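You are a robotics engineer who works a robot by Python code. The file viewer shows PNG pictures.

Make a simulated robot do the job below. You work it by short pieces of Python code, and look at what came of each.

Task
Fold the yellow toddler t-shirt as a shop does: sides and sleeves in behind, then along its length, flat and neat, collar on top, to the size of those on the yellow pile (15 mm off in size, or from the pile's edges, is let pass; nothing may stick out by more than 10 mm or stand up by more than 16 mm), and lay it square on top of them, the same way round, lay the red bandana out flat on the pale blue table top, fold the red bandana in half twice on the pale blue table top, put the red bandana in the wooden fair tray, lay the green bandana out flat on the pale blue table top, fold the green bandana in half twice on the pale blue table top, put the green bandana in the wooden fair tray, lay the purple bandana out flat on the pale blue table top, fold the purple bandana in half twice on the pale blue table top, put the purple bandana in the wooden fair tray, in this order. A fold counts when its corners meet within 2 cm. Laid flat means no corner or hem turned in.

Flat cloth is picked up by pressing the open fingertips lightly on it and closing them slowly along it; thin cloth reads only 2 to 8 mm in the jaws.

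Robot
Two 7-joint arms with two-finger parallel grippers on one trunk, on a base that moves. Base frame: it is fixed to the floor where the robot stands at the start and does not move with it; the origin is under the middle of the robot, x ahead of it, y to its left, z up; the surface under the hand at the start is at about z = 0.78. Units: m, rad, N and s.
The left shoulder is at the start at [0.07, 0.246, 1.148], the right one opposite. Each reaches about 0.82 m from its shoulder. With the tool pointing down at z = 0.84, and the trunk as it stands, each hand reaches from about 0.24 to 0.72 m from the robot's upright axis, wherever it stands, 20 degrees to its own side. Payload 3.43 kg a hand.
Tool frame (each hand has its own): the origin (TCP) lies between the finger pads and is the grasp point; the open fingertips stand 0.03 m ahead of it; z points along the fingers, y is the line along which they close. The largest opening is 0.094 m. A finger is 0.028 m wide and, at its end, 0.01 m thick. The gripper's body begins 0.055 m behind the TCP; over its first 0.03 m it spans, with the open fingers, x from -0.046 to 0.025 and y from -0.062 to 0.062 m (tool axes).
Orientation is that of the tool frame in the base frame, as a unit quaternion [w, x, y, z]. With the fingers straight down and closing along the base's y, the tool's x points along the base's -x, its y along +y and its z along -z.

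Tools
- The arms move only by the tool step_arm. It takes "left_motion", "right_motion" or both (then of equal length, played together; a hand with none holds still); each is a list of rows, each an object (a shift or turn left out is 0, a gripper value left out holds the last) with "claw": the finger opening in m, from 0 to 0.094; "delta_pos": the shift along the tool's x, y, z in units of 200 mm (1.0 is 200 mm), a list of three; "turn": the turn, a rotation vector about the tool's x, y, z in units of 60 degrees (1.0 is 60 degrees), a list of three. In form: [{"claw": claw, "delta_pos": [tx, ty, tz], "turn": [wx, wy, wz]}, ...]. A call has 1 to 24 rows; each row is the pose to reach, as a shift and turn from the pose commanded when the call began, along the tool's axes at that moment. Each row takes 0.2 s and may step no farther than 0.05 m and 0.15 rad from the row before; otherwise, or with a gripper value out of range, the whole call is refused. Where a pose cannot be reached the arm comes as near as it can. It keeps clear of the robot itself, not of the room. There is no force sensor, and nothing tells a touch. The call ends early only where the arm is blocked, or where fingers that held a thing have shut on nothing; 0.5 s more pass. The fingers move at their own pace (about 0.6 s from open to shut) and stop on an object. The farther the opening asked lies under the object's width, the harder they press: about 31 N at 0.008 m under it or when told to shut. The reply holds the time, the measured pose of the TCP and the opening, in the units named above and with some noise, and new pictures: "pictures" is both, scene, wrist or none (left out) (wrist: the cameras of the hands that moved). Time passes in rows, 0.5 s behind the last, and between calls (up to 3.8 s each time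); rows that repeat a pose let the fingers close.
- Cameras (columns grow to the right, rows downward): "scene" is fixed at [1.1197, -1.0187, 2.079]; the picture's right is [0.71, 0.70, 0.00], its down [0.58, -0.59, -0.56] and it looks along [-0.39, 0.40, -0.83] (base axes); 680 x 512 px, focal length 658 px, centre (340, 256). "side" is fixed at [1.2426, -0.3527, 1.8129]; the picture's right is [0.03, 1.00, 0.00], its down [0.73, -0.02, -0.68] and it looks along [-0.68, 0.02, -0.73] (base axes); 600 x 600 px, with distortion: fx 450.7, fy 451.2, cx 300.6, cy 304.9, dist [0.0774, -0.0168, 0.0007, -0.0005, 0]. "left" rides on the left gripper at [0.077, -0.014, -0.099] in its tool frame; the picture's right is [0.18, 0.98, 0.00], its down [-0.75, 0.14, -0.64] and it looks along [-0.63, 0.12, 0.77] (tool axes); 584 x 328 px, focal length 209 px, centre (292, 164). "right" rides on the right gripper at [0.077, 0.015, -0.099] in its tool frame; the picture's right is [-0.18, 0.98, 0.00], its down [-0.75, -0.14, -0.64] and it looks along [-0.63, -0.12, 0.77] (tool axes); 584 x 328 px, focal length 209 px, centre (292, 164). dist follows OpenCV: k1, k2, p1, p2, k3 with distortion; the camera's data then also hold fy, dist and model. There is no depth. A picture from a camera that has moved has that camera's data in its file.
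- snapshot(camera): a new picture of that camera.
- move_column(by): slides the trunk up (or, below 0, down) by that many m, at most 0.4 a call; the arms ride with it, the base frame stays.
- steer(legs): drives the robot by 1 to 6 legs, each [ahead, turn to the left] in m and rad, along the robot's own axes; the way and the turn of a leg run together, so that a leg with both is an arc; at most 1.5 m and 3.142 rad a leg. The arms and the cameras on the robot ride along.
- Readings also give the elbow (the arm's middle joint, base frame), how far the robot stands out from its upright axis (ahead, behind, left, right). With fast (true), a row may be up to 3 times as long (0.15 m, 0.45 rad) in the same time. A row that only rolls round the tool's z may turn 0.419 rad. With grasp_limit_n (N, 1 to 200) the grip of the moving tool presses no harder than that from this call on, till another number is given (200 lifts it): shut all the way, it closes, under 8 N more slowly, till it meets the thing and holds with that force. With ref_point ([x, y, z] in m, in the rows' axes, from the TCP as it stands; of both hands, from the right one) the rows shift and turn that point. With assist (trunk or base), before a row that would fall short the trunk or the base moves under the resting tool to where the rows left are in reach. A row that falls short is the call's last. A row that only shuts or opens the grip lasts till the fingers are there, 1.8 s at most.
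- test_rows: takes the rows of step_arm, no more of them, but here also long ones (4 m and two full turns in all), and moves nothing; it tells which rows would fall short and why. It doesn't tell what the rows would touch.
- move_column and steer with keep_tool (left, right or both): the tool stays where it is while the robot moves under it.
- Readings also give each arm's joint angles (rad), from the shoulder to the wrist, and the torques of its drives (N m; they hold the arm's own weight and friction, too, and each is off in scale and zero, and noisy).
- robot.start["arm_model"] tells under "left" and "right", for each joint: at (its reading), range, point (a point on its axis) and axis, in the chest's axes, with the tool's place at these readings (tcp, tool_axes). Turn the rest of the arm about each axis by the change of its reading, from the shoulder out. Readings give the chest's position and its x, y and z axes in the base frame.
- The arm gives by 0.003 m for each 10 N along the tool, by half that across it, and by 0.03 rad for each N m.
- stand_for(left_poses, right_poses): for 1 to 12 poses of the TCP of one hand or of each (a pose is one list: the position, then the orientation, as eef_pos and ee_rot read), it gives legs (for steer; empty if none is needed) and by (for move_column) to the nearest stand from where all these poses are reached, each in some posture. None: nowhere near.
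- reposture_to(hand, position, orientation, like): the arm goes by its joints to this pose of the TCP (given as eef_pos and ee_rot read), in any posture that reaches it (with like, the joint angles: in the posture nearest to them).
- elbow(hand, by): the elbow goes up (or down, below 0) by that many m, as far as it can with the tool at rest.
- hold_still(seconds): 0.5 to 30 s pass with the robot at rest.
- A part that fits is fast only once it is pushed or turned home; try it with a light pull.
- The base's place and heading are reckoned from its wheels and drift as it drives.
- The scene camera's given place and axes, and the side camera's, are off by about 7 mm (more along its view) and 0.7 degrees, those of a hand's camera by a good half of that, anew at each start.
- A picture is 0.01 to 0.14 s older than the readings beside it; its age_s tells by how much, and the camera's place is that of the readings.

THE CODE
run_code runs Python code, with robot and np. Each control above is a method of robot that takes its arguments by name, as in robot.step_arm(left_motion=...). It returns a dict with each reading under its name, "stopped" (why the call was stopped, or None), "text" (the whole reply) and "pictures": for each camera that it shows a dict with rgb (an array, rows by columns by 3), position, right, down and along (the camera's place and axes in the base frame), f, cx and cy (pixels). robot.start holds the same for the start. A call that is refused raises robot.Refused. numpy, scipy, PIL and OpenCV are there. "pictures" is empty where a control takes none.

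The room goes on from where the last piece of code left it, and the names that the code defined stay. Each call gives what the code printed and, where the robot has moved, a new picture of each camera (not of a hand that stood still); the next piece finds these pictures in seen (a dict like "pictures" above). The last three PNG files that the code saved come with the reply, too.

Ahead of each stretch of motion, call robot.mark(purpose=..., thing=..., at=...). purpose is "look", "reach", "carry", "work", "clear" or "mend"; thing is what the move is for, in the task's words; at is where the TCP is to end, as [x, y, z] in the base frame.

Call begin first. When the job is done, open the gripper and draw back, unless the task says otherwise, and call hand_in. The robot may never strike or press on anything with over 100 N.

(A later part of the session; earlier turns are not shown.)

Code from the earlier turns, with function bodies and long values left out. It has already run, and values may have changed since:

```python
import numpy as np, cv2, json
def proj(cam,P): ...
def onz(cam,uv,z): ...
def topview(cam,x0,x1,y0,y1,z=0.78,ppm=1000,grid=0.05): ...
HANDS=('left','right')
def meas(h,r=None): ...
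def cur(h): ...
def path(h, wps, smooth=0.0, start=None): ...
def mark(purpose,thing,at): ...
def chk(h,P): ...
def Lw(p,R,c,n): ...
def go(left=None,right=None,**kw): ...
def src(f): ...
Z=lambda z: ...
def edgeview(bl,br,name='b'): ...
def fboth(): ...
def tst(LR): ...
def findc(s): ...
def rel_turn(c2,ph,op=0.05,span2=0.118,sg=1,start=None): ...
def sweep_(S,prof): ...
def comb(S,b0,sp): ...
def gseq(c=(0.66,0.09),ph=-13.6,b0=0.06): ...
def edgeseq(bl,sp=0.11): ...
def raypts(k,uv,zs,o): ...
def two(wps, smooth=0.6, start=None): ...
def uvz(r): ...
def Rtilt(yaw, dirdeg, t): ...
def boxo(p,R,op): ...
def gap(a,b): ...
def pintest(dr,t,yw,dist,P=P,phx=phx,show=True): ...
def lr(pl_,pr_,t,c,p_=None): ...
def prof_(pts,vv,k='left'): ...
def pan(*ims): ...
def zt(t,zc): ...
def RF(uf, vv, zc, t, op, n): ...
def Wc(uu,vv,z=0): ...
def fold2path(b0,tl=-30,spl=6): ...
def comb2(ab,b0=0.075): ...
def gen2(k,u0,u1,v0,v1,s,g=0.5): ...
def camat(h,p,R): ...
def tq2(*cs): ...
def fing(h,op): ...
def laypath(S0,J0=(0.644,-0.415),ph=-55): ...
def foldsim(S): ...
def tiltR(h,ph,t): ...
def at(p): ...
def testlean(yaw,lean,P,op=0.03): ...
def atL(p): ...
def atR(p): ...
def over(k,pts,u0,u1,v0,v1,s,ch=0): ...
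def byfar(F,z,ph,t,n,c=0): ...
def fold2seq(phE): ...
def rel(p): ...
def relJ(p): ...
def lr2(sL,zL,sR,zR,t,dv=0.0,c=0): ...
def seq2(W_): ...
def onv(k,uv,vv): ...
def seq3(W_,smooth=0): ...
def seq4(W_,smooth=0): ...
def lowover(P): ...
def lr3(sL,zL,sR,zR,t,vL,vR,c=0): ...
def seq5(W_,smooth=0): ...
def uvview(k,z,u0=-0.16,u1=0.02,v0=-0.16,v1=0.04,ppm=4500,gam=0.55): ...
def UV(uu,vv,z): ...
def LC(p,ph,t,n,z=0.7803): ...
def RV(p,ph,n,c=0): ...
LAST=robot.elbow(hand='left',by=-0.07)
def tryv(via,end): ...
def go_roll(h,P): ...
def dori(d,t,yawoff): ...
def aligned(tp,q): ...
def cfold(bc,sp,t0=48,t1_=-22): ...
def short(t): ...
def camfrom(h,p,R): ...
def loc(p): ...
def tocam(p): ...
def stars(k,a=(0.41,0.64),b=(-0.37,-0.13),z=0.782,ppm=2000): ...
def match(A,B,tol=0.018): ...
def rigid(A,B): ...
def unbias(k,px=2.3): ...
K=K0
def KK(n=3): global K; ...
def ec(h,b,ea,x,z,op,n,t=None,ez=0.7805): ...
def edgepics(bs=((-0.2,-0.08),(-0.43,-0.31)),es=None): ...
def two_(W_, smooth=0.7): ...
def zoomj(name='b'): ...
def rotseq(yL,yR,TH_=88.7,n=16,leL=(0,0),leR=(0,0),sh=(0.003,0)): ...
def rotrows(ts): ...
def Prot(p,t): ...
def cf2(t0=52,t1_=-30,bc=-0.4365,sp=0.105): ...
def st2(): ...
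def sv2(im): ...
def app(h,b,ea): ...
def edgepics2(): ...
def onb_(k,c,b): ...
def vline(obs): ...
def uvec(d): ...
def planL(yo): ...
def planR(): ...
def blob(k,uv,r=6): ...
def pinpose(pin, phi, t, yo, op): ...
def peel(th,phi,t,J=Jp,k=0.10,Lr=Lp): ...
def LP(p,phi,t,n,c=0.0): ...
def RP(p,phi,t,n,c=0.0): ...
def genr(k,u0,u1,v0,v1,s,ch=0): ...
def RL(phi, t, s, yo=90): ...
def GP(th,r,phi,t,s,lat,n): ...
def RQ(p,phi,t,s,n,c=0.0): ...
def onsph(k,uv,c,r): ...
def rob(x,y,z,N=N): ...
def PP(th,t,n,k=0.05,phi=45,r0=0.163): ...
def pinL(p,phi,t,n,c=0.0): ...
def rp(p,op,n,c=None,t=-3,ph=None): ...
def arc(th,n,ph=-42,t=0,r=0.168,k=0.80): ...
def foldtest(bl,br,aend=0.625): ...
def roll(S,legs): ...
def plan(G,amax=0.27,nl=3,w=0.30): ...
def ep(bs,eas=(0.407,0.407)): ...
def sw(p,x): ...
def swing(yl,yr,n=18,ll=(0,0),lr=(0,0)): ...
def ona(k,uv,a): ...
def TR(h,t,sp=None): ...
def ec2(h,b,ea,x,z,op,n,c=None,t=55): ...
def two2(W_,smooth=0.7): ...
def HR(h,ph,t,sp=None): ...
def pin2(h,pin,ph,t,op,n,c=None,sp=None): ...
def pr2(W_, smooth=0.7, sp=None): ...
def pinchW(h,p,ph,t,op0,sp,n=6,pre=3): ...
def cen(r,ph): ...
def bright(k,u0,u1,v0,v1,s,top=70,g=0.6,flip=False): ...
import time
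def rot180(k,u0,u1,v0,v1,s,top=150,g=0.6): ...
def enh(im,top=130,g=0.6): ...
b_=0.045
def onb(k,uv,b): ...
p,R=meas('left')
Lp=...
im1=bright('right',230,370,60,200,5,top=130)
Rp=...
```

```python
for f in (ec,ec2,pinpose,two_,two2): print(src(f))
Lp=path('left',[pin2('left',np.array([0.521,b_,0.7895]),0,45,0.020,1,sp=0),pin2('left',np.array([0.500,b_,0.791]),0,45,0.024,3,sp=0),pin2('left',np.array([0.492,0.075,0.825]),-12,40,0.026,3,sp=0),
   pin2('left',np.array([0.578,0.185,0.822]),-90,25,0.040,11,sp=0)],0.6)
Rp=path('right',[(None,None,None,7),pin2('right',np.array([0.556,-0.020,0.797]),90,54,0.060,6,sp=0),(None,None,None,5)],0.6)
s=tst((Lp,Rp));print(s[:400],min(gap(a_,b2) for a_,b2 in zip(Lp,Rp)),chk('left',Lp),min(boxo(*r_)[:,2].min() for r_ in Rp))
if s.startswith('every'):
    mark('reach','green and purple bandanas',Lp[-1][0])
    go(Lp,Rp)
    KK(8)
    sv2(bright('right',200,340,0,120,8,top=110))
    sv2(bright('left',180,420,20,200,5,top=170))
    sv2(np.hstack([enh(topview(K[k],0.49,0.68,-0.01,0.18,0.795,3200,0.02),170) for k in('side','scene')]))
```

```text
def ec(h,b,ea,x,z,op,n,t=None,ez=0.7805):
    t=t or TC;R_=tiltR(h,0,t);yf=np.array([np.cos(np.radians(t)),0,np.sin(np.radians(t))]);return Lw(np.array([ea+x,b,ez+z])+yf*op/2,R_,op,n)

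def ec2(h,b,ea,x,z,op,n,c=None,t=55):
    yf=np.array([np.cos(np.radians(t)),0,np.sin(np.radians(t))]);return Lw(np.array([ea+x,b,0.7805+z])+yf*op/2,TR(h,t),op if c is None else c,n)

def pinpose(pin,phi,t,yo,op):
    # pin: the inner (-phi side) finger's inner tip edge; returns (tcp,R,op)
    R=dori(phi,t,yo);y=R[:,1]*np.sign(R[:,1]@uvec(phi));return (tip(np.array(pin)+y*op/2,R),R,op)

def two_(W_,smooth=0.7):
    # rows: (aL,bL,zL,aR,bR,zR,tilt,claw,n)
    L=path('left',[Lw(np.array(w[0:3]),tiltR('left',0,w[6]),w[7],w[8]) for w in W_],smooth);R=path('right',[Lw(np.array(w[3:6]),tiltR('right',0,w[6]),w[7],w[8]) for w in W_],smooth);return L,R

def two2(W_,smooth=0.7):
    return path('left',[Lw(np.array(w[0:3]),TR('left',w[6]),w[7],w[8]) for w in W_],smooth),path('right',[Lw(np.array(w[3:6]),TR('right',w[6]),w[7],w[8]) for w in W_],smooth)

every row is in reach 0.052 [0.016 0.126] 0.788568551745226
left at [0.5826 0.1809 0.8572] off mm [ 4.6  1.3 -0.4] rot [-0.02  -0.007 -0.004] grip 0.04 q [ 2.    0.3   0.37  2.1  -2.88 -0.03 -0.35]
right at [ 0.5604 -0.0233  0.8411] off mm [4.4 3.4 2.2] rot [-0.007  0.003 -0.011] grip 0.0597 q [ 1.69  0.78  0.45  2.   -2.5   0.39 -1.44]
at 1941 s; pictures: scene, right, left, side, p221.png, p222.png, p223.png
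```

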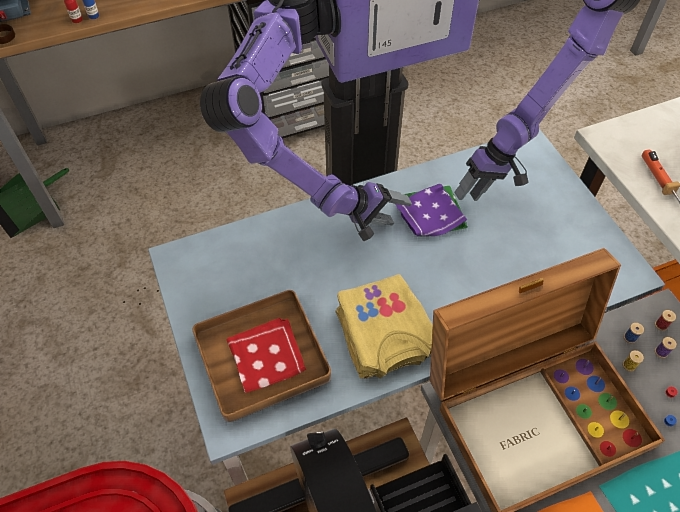

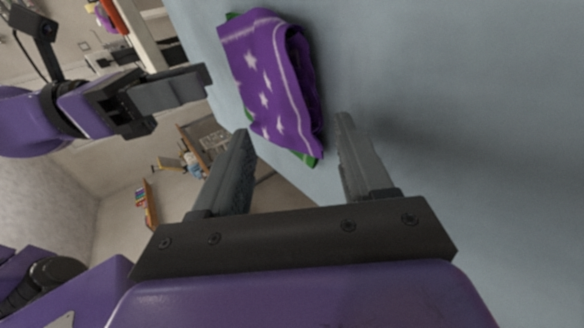

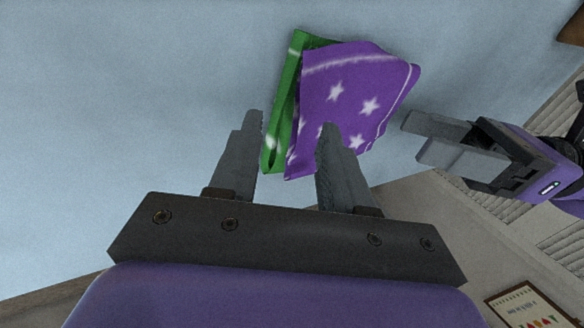

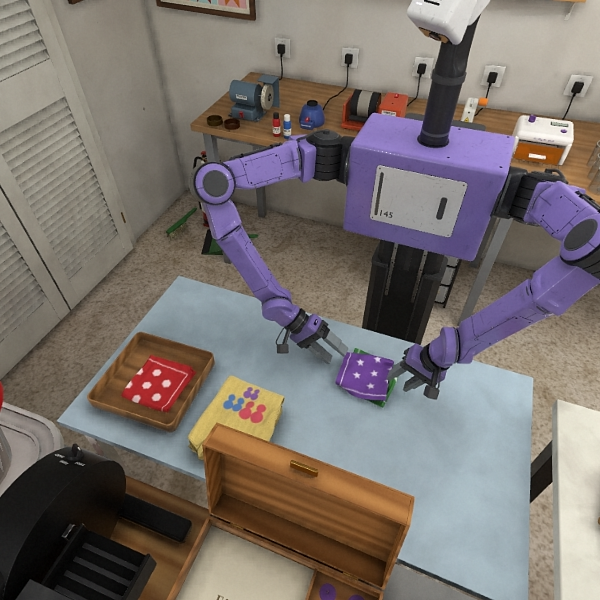

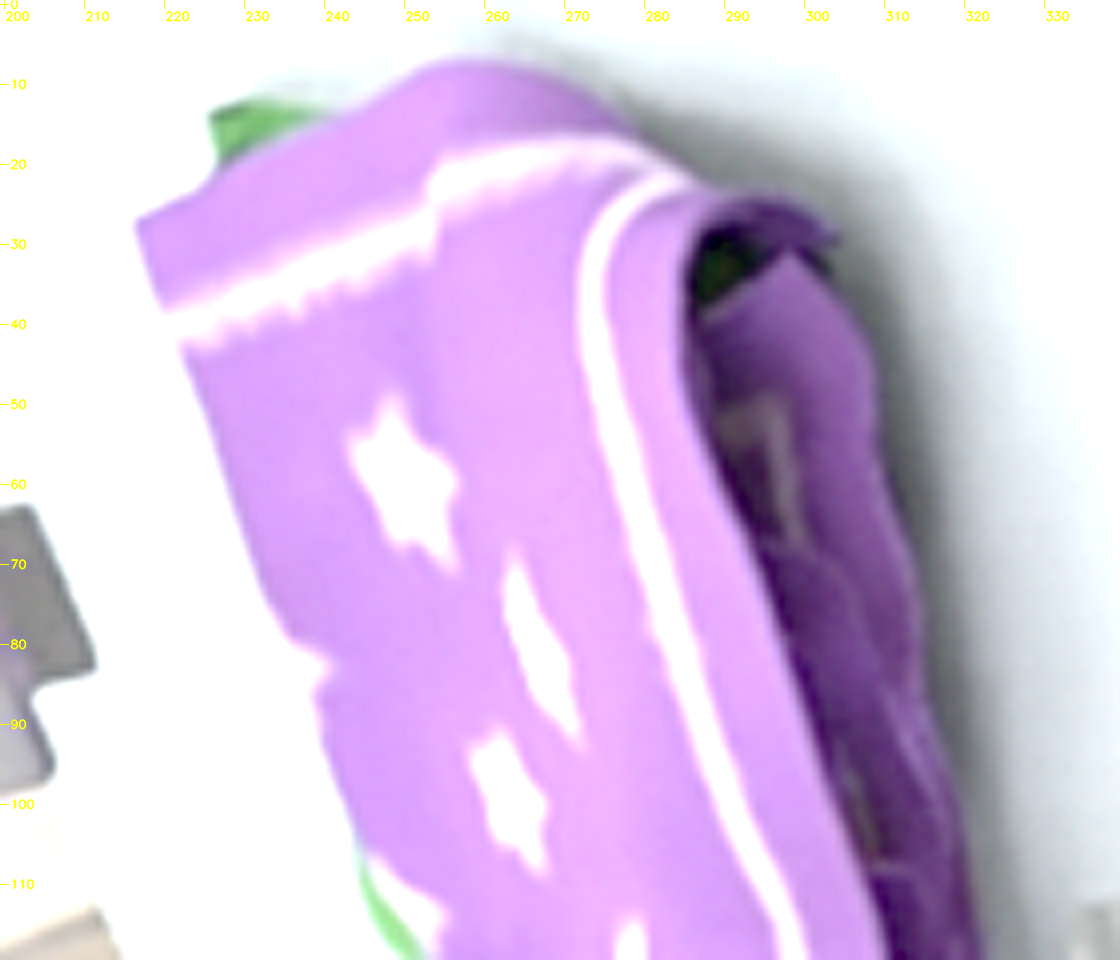

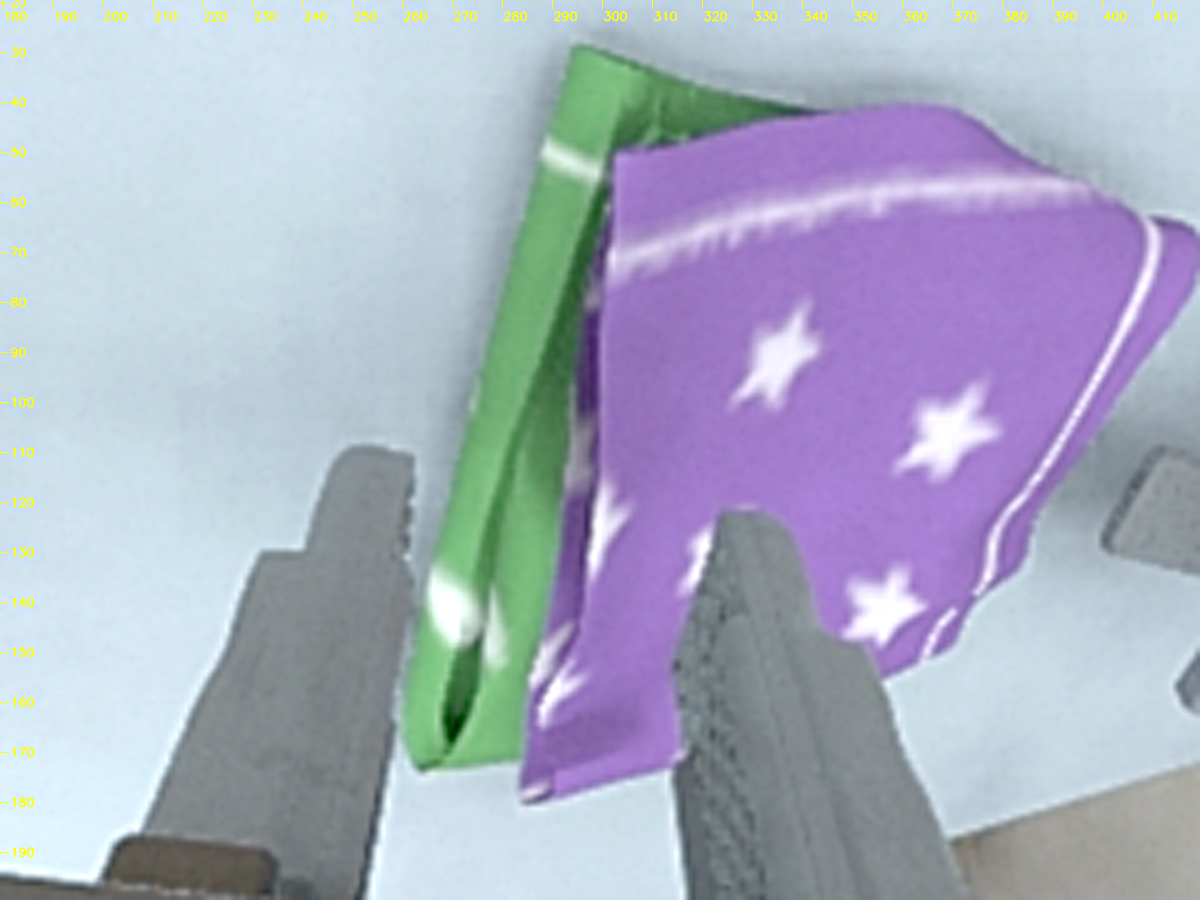

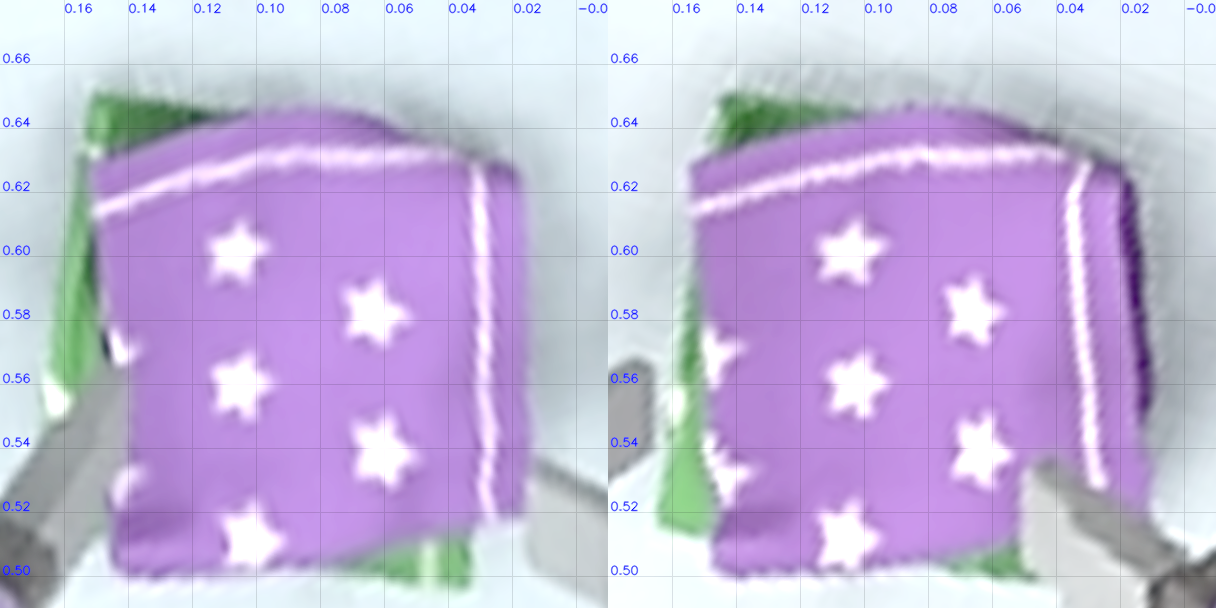

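```python
KK(16)
sv2(np.hstack([bright('right',275,320,15,75,14,top=45,g=0.6),bright('right',275,320,15,75,14,top=22,g=0.7)]))
for nm,b,pts in(('P4 tip',0.020,[(298,30.5)]),('P1 tip',0.019,[(304,29)]),('curl',0.018,[(294,24),(285,35)]),('P4',0.016,[(308,44),(309,60),(314,75)]),('P3',0.022,[(298,67),(287,45)]),('green',0.028,[(290,30),(288,37),(294,33)])):
    print(nm,b,[onb('right',p,b)[[0,2]].tolist() for p in pts])
for nm,z,pts in(('G lower',0.783,[(294,28),(275,95),(262,145),(260,168)]),('G upper',0.790,[(291,85),(278,125),(273,160)]),('P low',0.793,[(297,75),(292,115),(284,170)]),('P up',0.80,[(302,50),(298,115),(290,165)])):
    print(nm,z,[tuple(np.round(onz(K['left'],np.array(p,float),z)[:2],4).tolist()) for p in pts])
sv2(bright('right',280,340,60,175,8,top=80))
print(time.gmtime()[3:5])
```

```text
P4 tip 0.02 [[0.6193, 0.7904]]
P1 tip 0.019 [[0.6192, 0.786]]
curl 0.018 [[0.6237, 0.7942], [0.6194, 0.8024]]
P4 0.016 [[0.6104, 0.7866], [0.6003, 0.7875], [0.5889, 0.7846]]
P3 0.022 [[0.5969, 0.7938], [0.6129, 0.7998]]
green 0.028 [[0.62, 0.7913], [0.6163, 0.7939], [0.6175, 0.7884]]
G lower 0.783 [(0.6399, 0.1553), (0.5906, 0.1633), (0.5401, 0.1702), (0.51, 0.1697)]
G upper 0.79 [(0.6019, 0.1537), (0.5656, 0.1598), (0.5247, 0.1594)]
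P low 0.793 [(0.6109, 0.1516), (0.5765, 0.1492), (0.5105, 0.1459)]
P up 0.8 [(0.63, 0.1554), (0.5801, 0.1475), (0.5232, 0.1443)]
(16, 27)
at 1941 s; pictures: p224.png, p225.png
```

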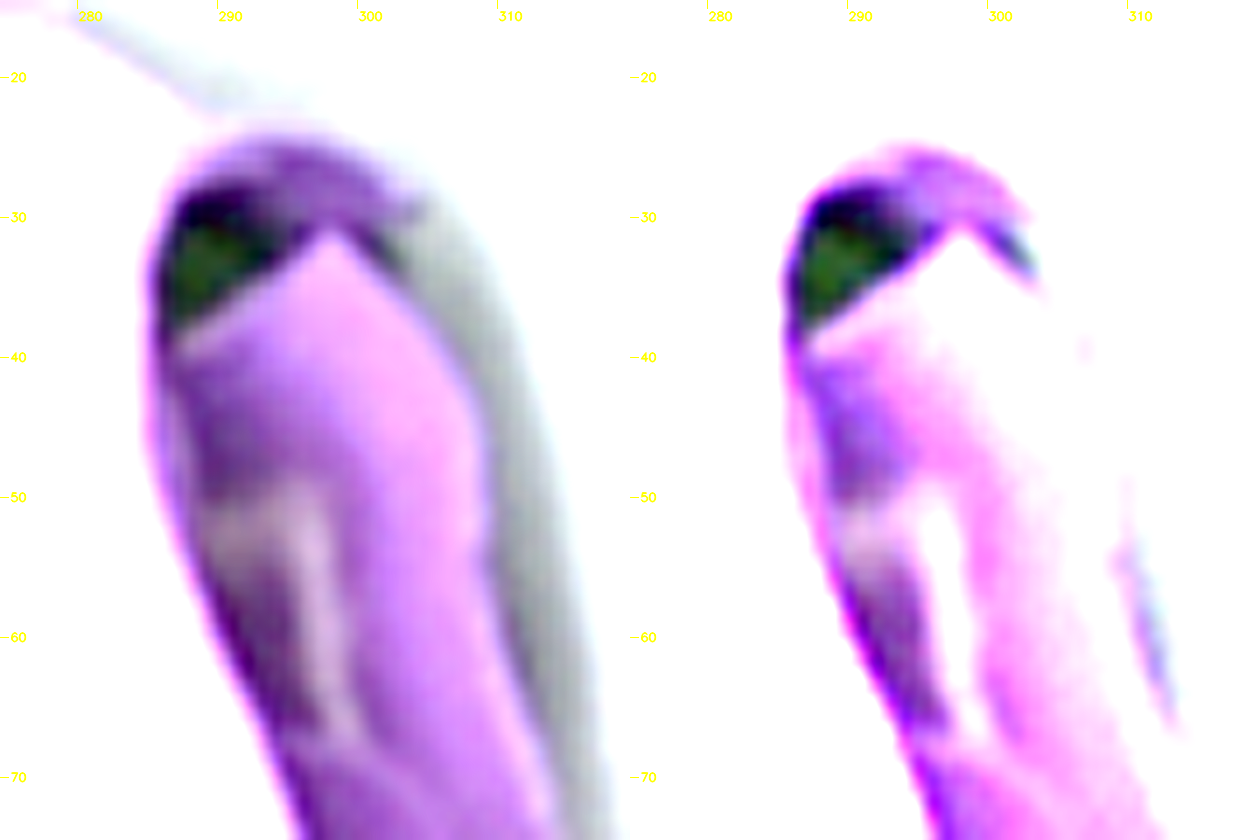

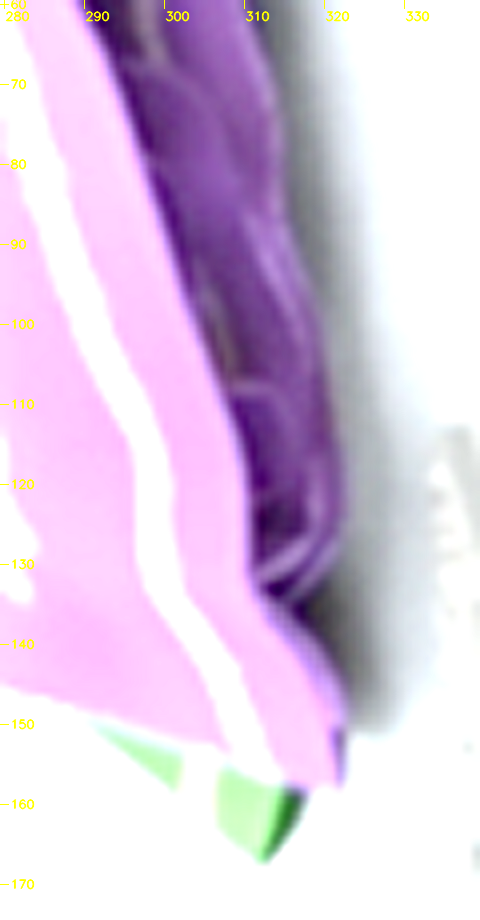

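```python
PH={'left':-90,'right':90}
def inn(h,p,t,op,n,c=None,dph=0):
    ph=PH[h]+dph;R_=HR(h,ph,t,0);y=R_[:,1]*np.sign(R_[:,1]@uvec(ph));return Lw(np.array(p)-y*op/2,R_,op if c is None else c,n)
PI={'left':np.array([0.574,0.131,0.788]),'right':np.array([0.578,0.048,0.788])}
OFF={'left':np.array([0.0046,0.0013,0.0]),'right':np.array([0.0044,0.003,0.002])}
Lp=path('left',[(None,None,None,3),inn('left',PI['left']-OFF['left']+Z(0.028),8,0.046,5)],0.6)
Rp=path('right',[inn('right',PI['right']-OFF['right']+Z(0.028)+[0,-0.012,0.006],18,0.050,5),inn('right',PI['right']-OFF['right']+Z(0.028),8,0.046,3)],0.6)
s=tst((Lp,Rp));print(s[:400],min(gap(a_,b2) for a_,b2 in zip(Lp,Rp)),chk('right',Rp))
def pinchP(h,dz=0):
    p=PI[h]-OFF[h]+Z(-0.0012+dz);W=[inn(h,p+Z(0.006),8,0.046,3),inn(h,p,8,0.046,2)]
    for op in(0.040,0.034,0.028,0.023,0.018):W.append(inn(h,p,np.degrees(np.arcsin(0.0072/(op+0.007))),op,1))
    W+=[inn(h,p+Z(0.0005),18,0.014,1,0.010),inn(h,p+Z(0.001),19,0.010,1,0.0),inn(h,p+Z(0.001),19,0.009,3,0.0)]
    return W
if s.startswith('every'):
    mark('reach','green and purple bandanas',Rp[-1][0])
    go(Lp,Rp)
    for h in HANDS: OFF[h]=meas(h)[0]-cur(h)[0]
    L2=path('left',pinchP('left'));R2=path('right',pinchP('right'))
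    print(tst((L2,R2))[:300],min(gap(a_,b2) for a_,b2 in zip(L2,R2)))
    KK(4)
    sv2(np.hstack([bright('left',200,400,40,210,4,top=170),bright('right',190,390,40,210,4,top=140)]))
    for h in HANDS:
        p,R=meas(h);op=LAST[h+'_grip_width'];print(h,[np.round(p+R@np.array([0,s_*op/2,0.03]),4) for s_ in(-1,1)])
```

```text
every row is in reach 0.031 [0.006 0.126]
left at [0.5746 0.1582 0.8423] off mm [ 5.2  1.5 -0.2] rot [-0.018  0.002 -0.002] grip 0.0461 q [ 2.12 -0.26  0.32  2.04 -2.62  0.01 -0.14]
right at [0.5781 0.0218 0.8424] off mm [4.5 3.8 1.9] rot [-0.005  0.    -0.008] grip 0.0458 q [ 2.08 -0.18  0.37  2.02 -1.3  -0.13 -1.44]
every row is in reach 0.027
left [array([0.5745, 0.1762, 0.8091]), array([0.5744, 0.1307, 0.8163])]
right [array([0.5783, 0.0485, 0.8158]), array([0.5779, 0.0032, 0.8096])]
at 1943 s; pictures: scene, right, left, side, p226.png
```

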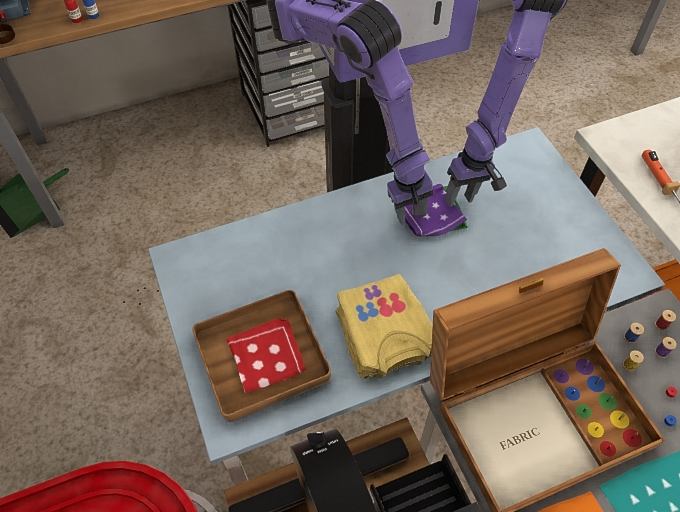

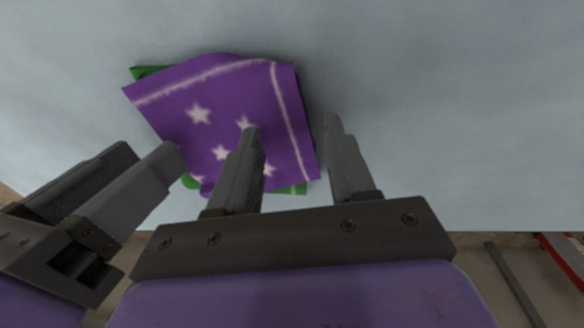

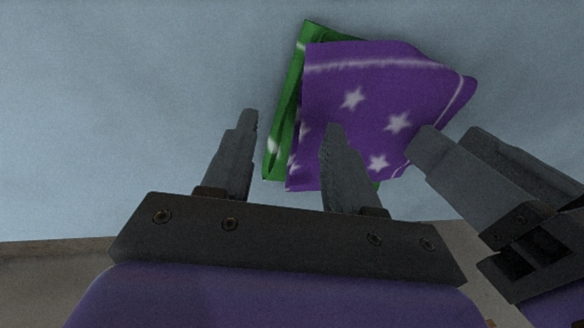

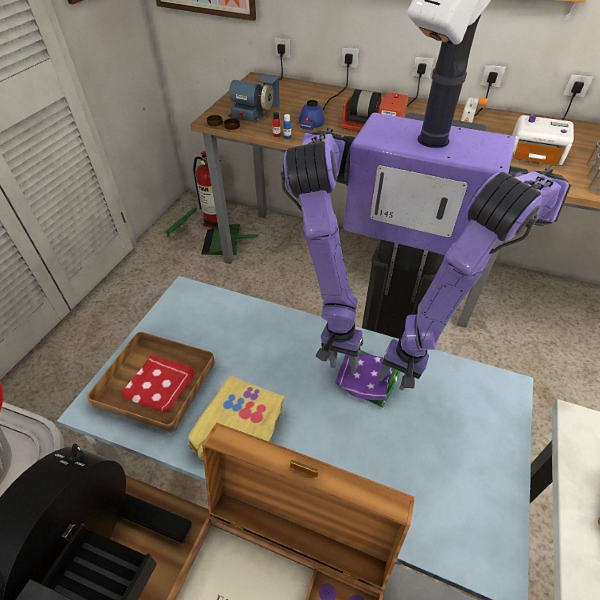

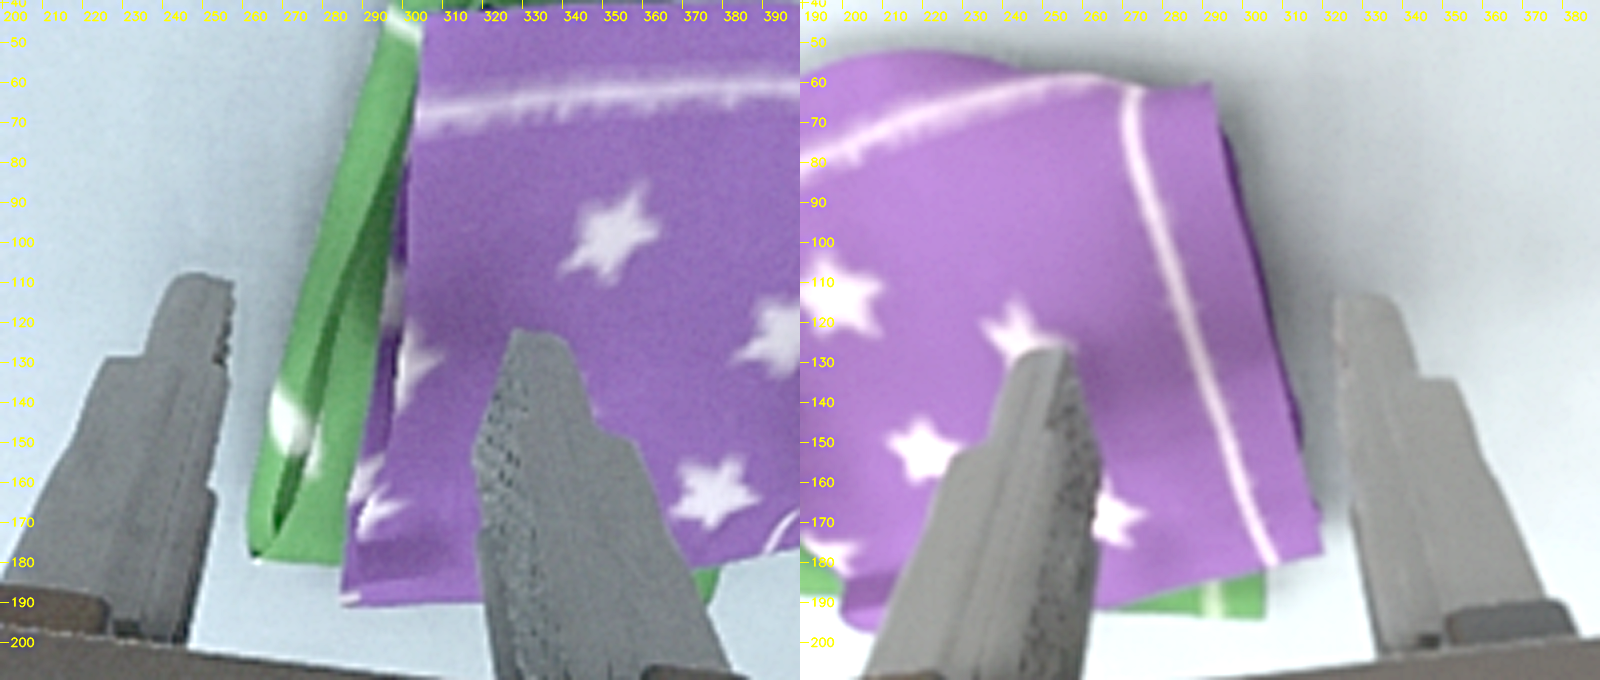

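```python
def pinchP(h,dz=0):
    d=-1.0 if h=='left' else 0.2
    p=PI[h]-OFF[h]+Z(-0.0016+dz);W=[inn(h,p+Z(0.006),8+d,0.046,3),inn(h,p,8+d,0.046,2)]
    for op in(0.040,0.034,0.028,0.023,0.018):W.append(inn(h,p,np.degrees(np.arcsin(0.0072/(op+0.007)))+d,op,1))
    W+=[inn(h,p+Z(0.0003),18+d,0.014,1,0.010),inn(h,p+Z(0.0008),19+d,0.010,1,0.0),inn(h,p+Z(0.001),19+d,0.009,3,0.0)]
    return W
L2=path('left',pinchP('left'));R2=path('right',pinchP('right'))
mark('reach','green and purple bandanas',R2[-1][0])
go(L2,R2)
KK(4)
sv2(np.hstack([bright('left',220,420,20,200,4,top=170),bright('right',180,380,20,200,4,top=140)]))
```

```text
left at [0.5724 0.1438 0.8186] off mm [3.6 0.8 3.9] rot [-0.025 -0.005 -0.002] grip 0.0041 q [ 1.9   0.06  0.41  2.   -2.49 -0.14 -0.5 ]
right at [0.5776 0.0336 0.8142] off mm [4.1 3.4 1.8] rot [-0.008 -0.    -0.011] grip 0.0067 q [ 1.99 -0.24  0.26  1.96 -1.14  0.22 -1.79]
at 1947 s; pictures: scene, right, left, side, p227.png
```

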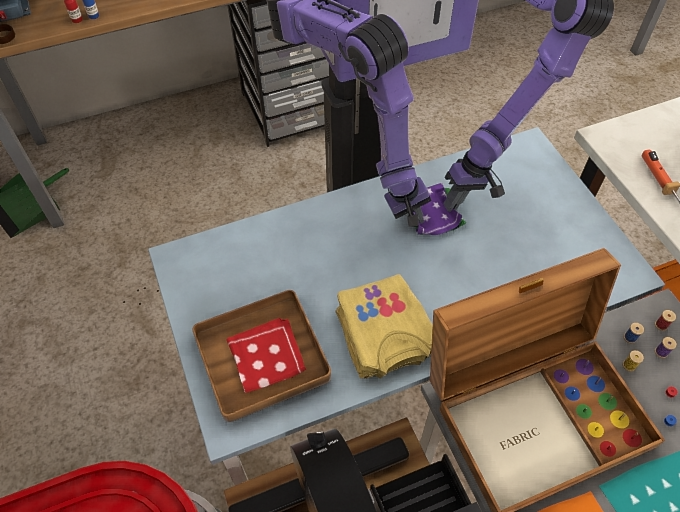

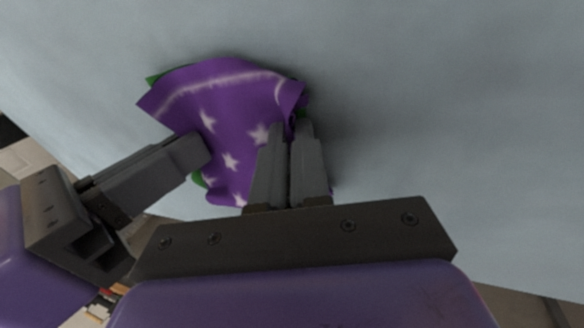

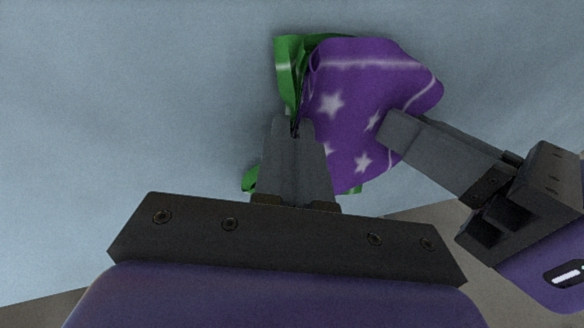

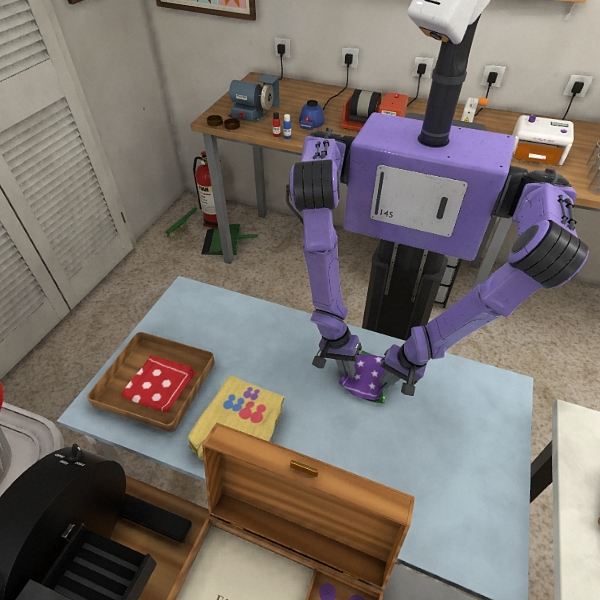

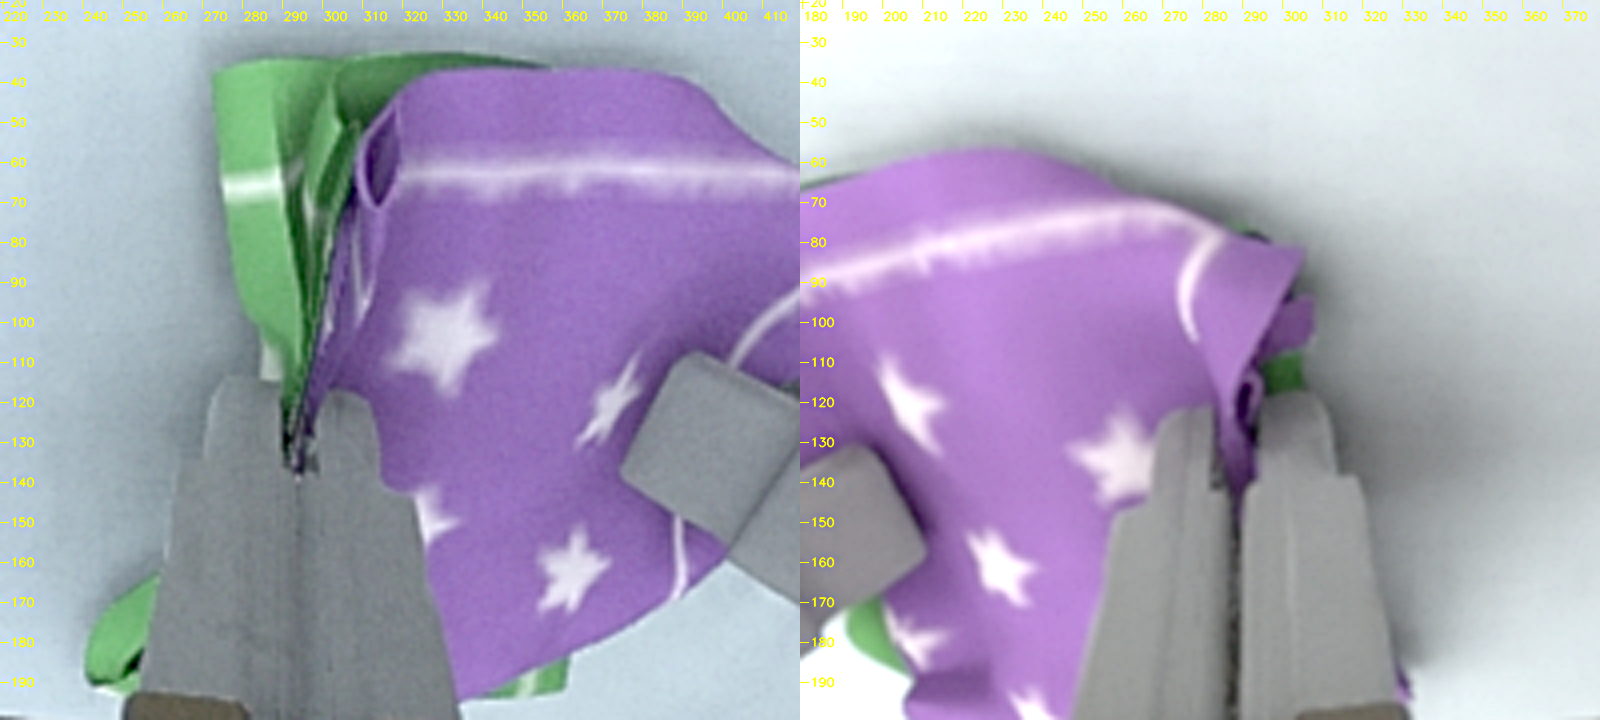

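```python
pL,RL_,_=cur('left');pR,RR_,_=cur('right')
Lp=path('left',[(pL+np.array([0,-0.001,0.014]),RL_,0.0,4)]);Rp=path('right',[(pR+np.array([0,0.001,0.013]),RR_,0.0,4)])
mark('carry','green and purple bandanas',Rp[-1][0])
go(Lp,Rp)
KK(6)
sv2(np.hstack([bright('left',230,350,20,200,6,top=150),bright('right',240,360,40,220,6,top=110)]))
sv2(np.hstack([enh(topview(K[k],0.49,0.68,-0.01,0.18,0.795,3200,0.02),170) for k in('side','scene')]))
```

```text
left at [0.5736 0.143  0.8286] off mm [ 4.8  1.  -0.1] rot [-0.022 -0.004 -0.002] grip 0.0038 q [ 1.94  0.04  0.41  2.02 -2.47 -0.12 -0.5 ]
right at [0.5785 0.0343 0.8266] off mm [4.9 3.2 1.2] rot [-0.009  0.002 -0.01 ] grip 0.0064 q [ 2.02 -0.21  0.28  2.   -1.16  0.19 -1.77]
at 1948 s; pictures: scene, right, left, side, p228.png, p229.png
```

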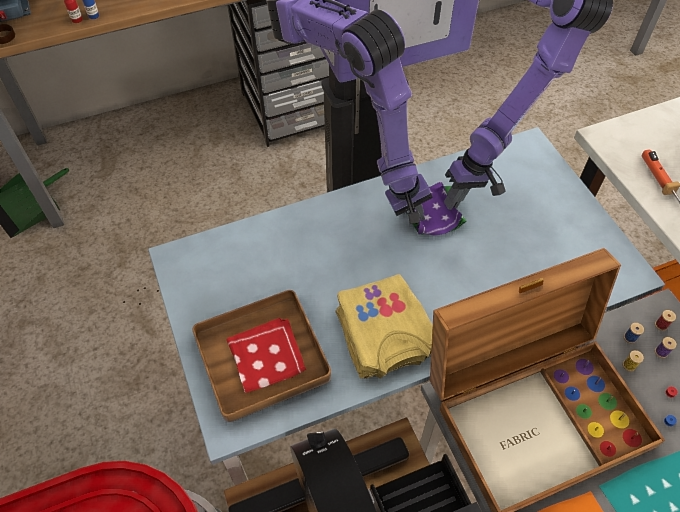

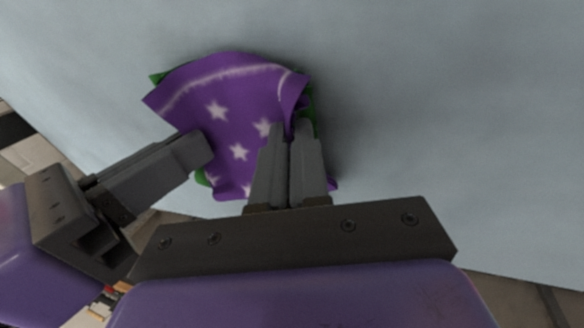

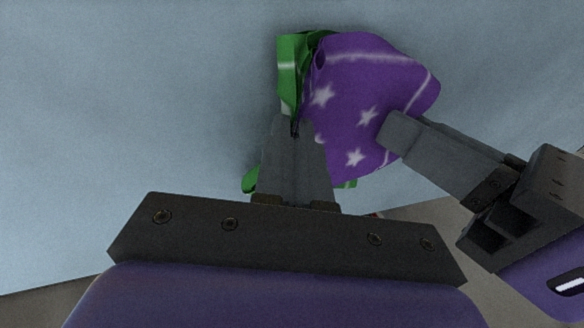

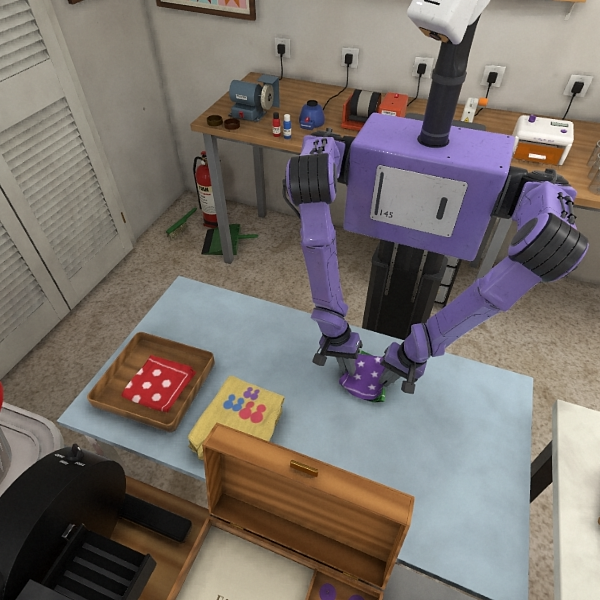

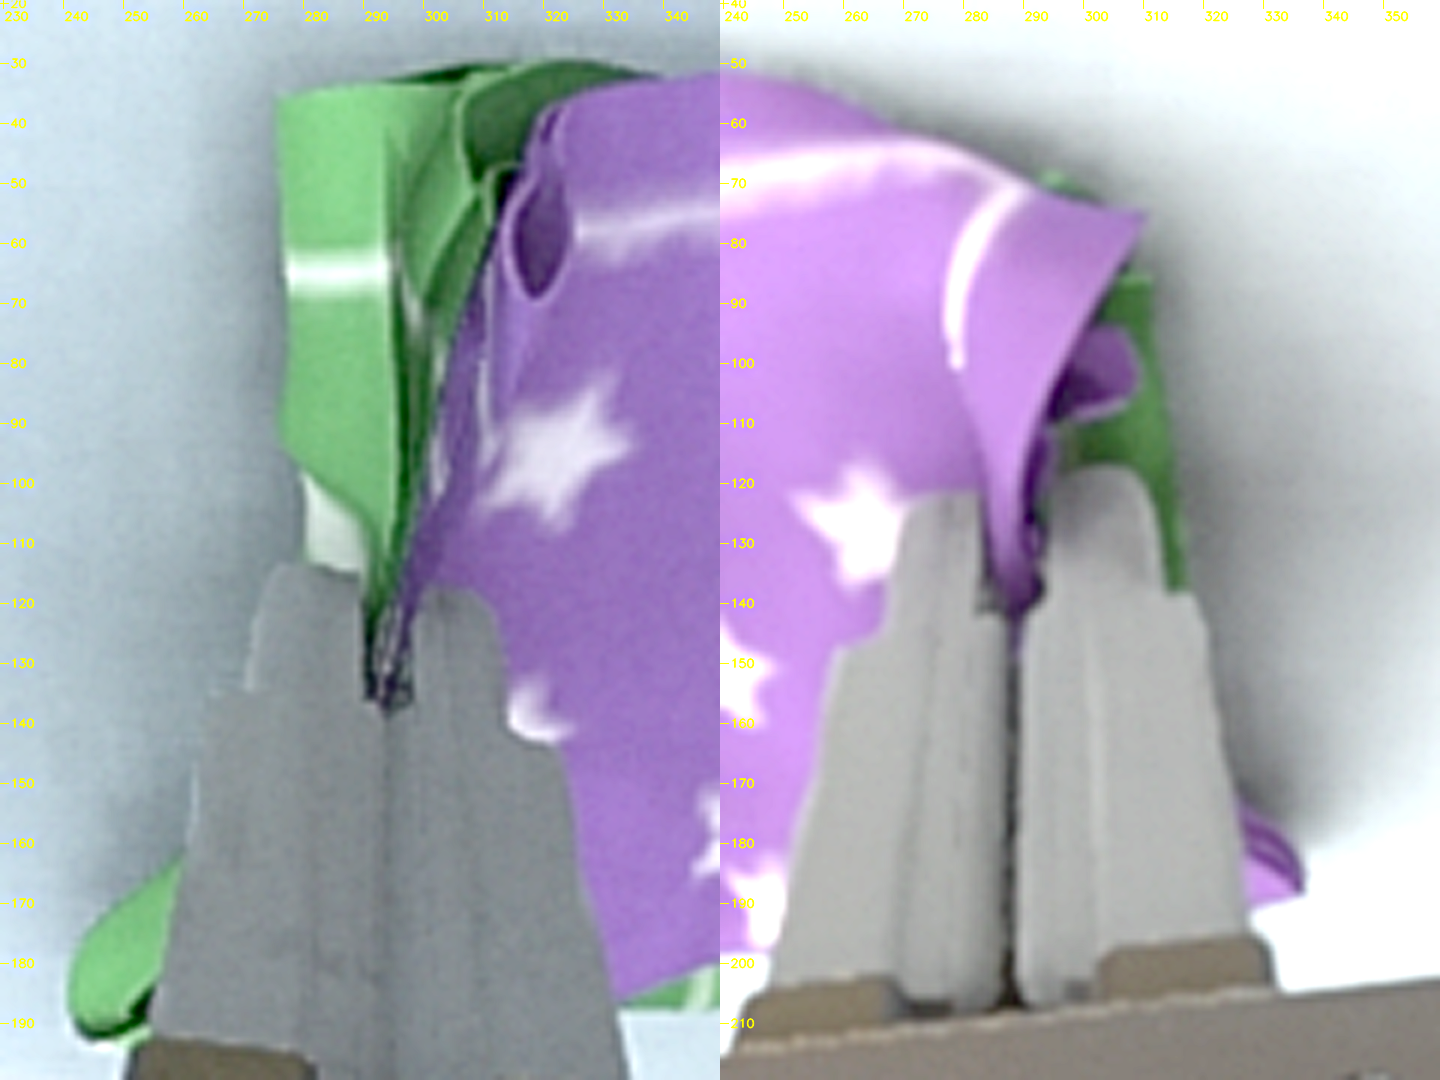

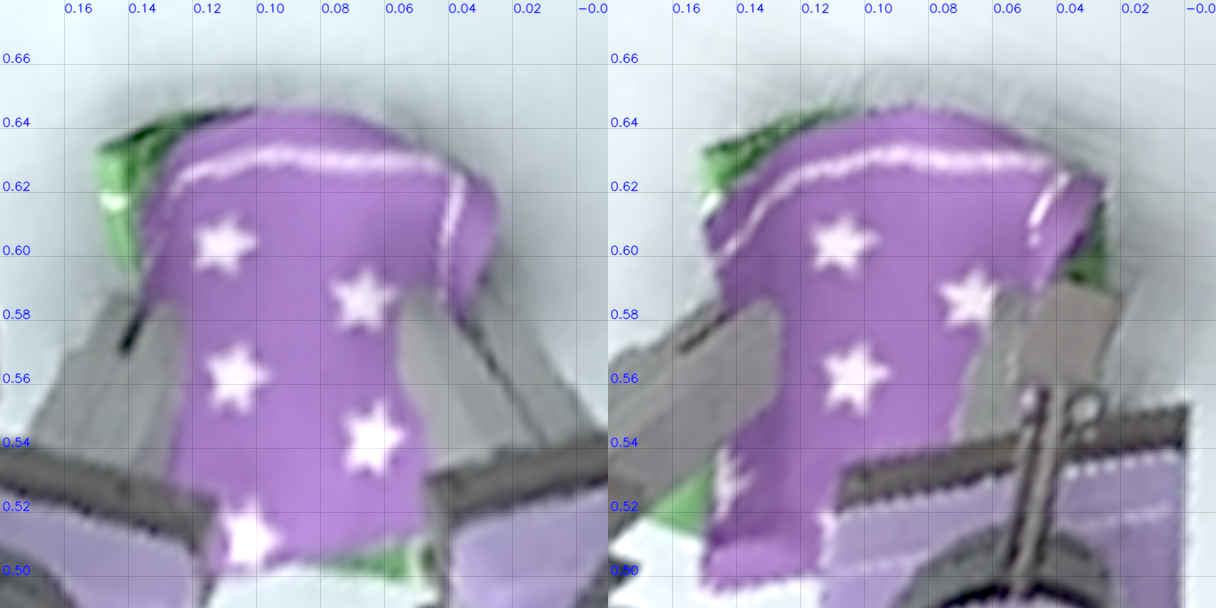

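```python
print('green top tip',np.round(onz(K['right'],np.array([311.,85]),0.784),4),'J tip',np.round(onz(K['right'],np.array([295.,68]),0.785),4),'P1',np.round(onz(K['right'],np.array([310.,75]),0.80),4),'P4',np.round(onz(K['right'],np.array([306.,95]),0.79),4))
pL,RL_,_=cur('left')
h='right';p=PI[h]-np.array([0.0045,0.0033,0.0015])+Z(0.0005)
W=[inn(h,p,19,0.007,3,0.0),inn(h,p,19,0.014,1),inn(h,p,15,0.022,1),inn(h,p,11,0.032,1),inn(h,p+Z(0.001),9,0.044,2),inn(h,p+Z(0.022)+[0.004,-0.006,0],14,0.044,3),inn(h,p+np.array([0.012,-0.034,0.040]),32,0.044,4)]
Rp=path('right',W);Lp=path('left',[(pL+np.array([0,0.001,-0.008]),RL_,0.0,3),(None,None,None,len(Rp)-3)])
mark('mend','green and purple bandanas',Rp[-1][0])
go(Lp,Rp)
KK(8)
sv2(bright('right',200,340,20,180,7,top=120))
sv2(np.hstack([enh(topview(K[k],0.49,0.68,-0.01,0.18,0.795,3200,0.02),170) for k in('side','scene')]))
print(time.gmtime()[3:5])
```

```text
green top tip [0.6089 0.029  0.784 ] J tip [0.6206 0.0377 0.785 ] P1 [0.6203 0.0236 0.8   ] P4 [0.6048 0.0314 0.79  ]
left at [0.5736 0.1437 0.8213] off mm [4.8 0.7 0.6] rot [-0.022 -0.004 -0.002] grip 0.0038 q [ 1.92  0.05  0.41  2.   -2.48 -0.13 -0.5 ]
right at [ 0.5901 -0.0199  0.8425] off mm [4.6 4.  1.7] rot [-0.01   0.004 -0.012] grip 0.0441 q [ 1.98  0.24  0.24  2.04 -1.7   0.27 -1.68]
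(16, 35)
at 1952 s; pictures: scene, right, left, side, p230.png, p231.png
```

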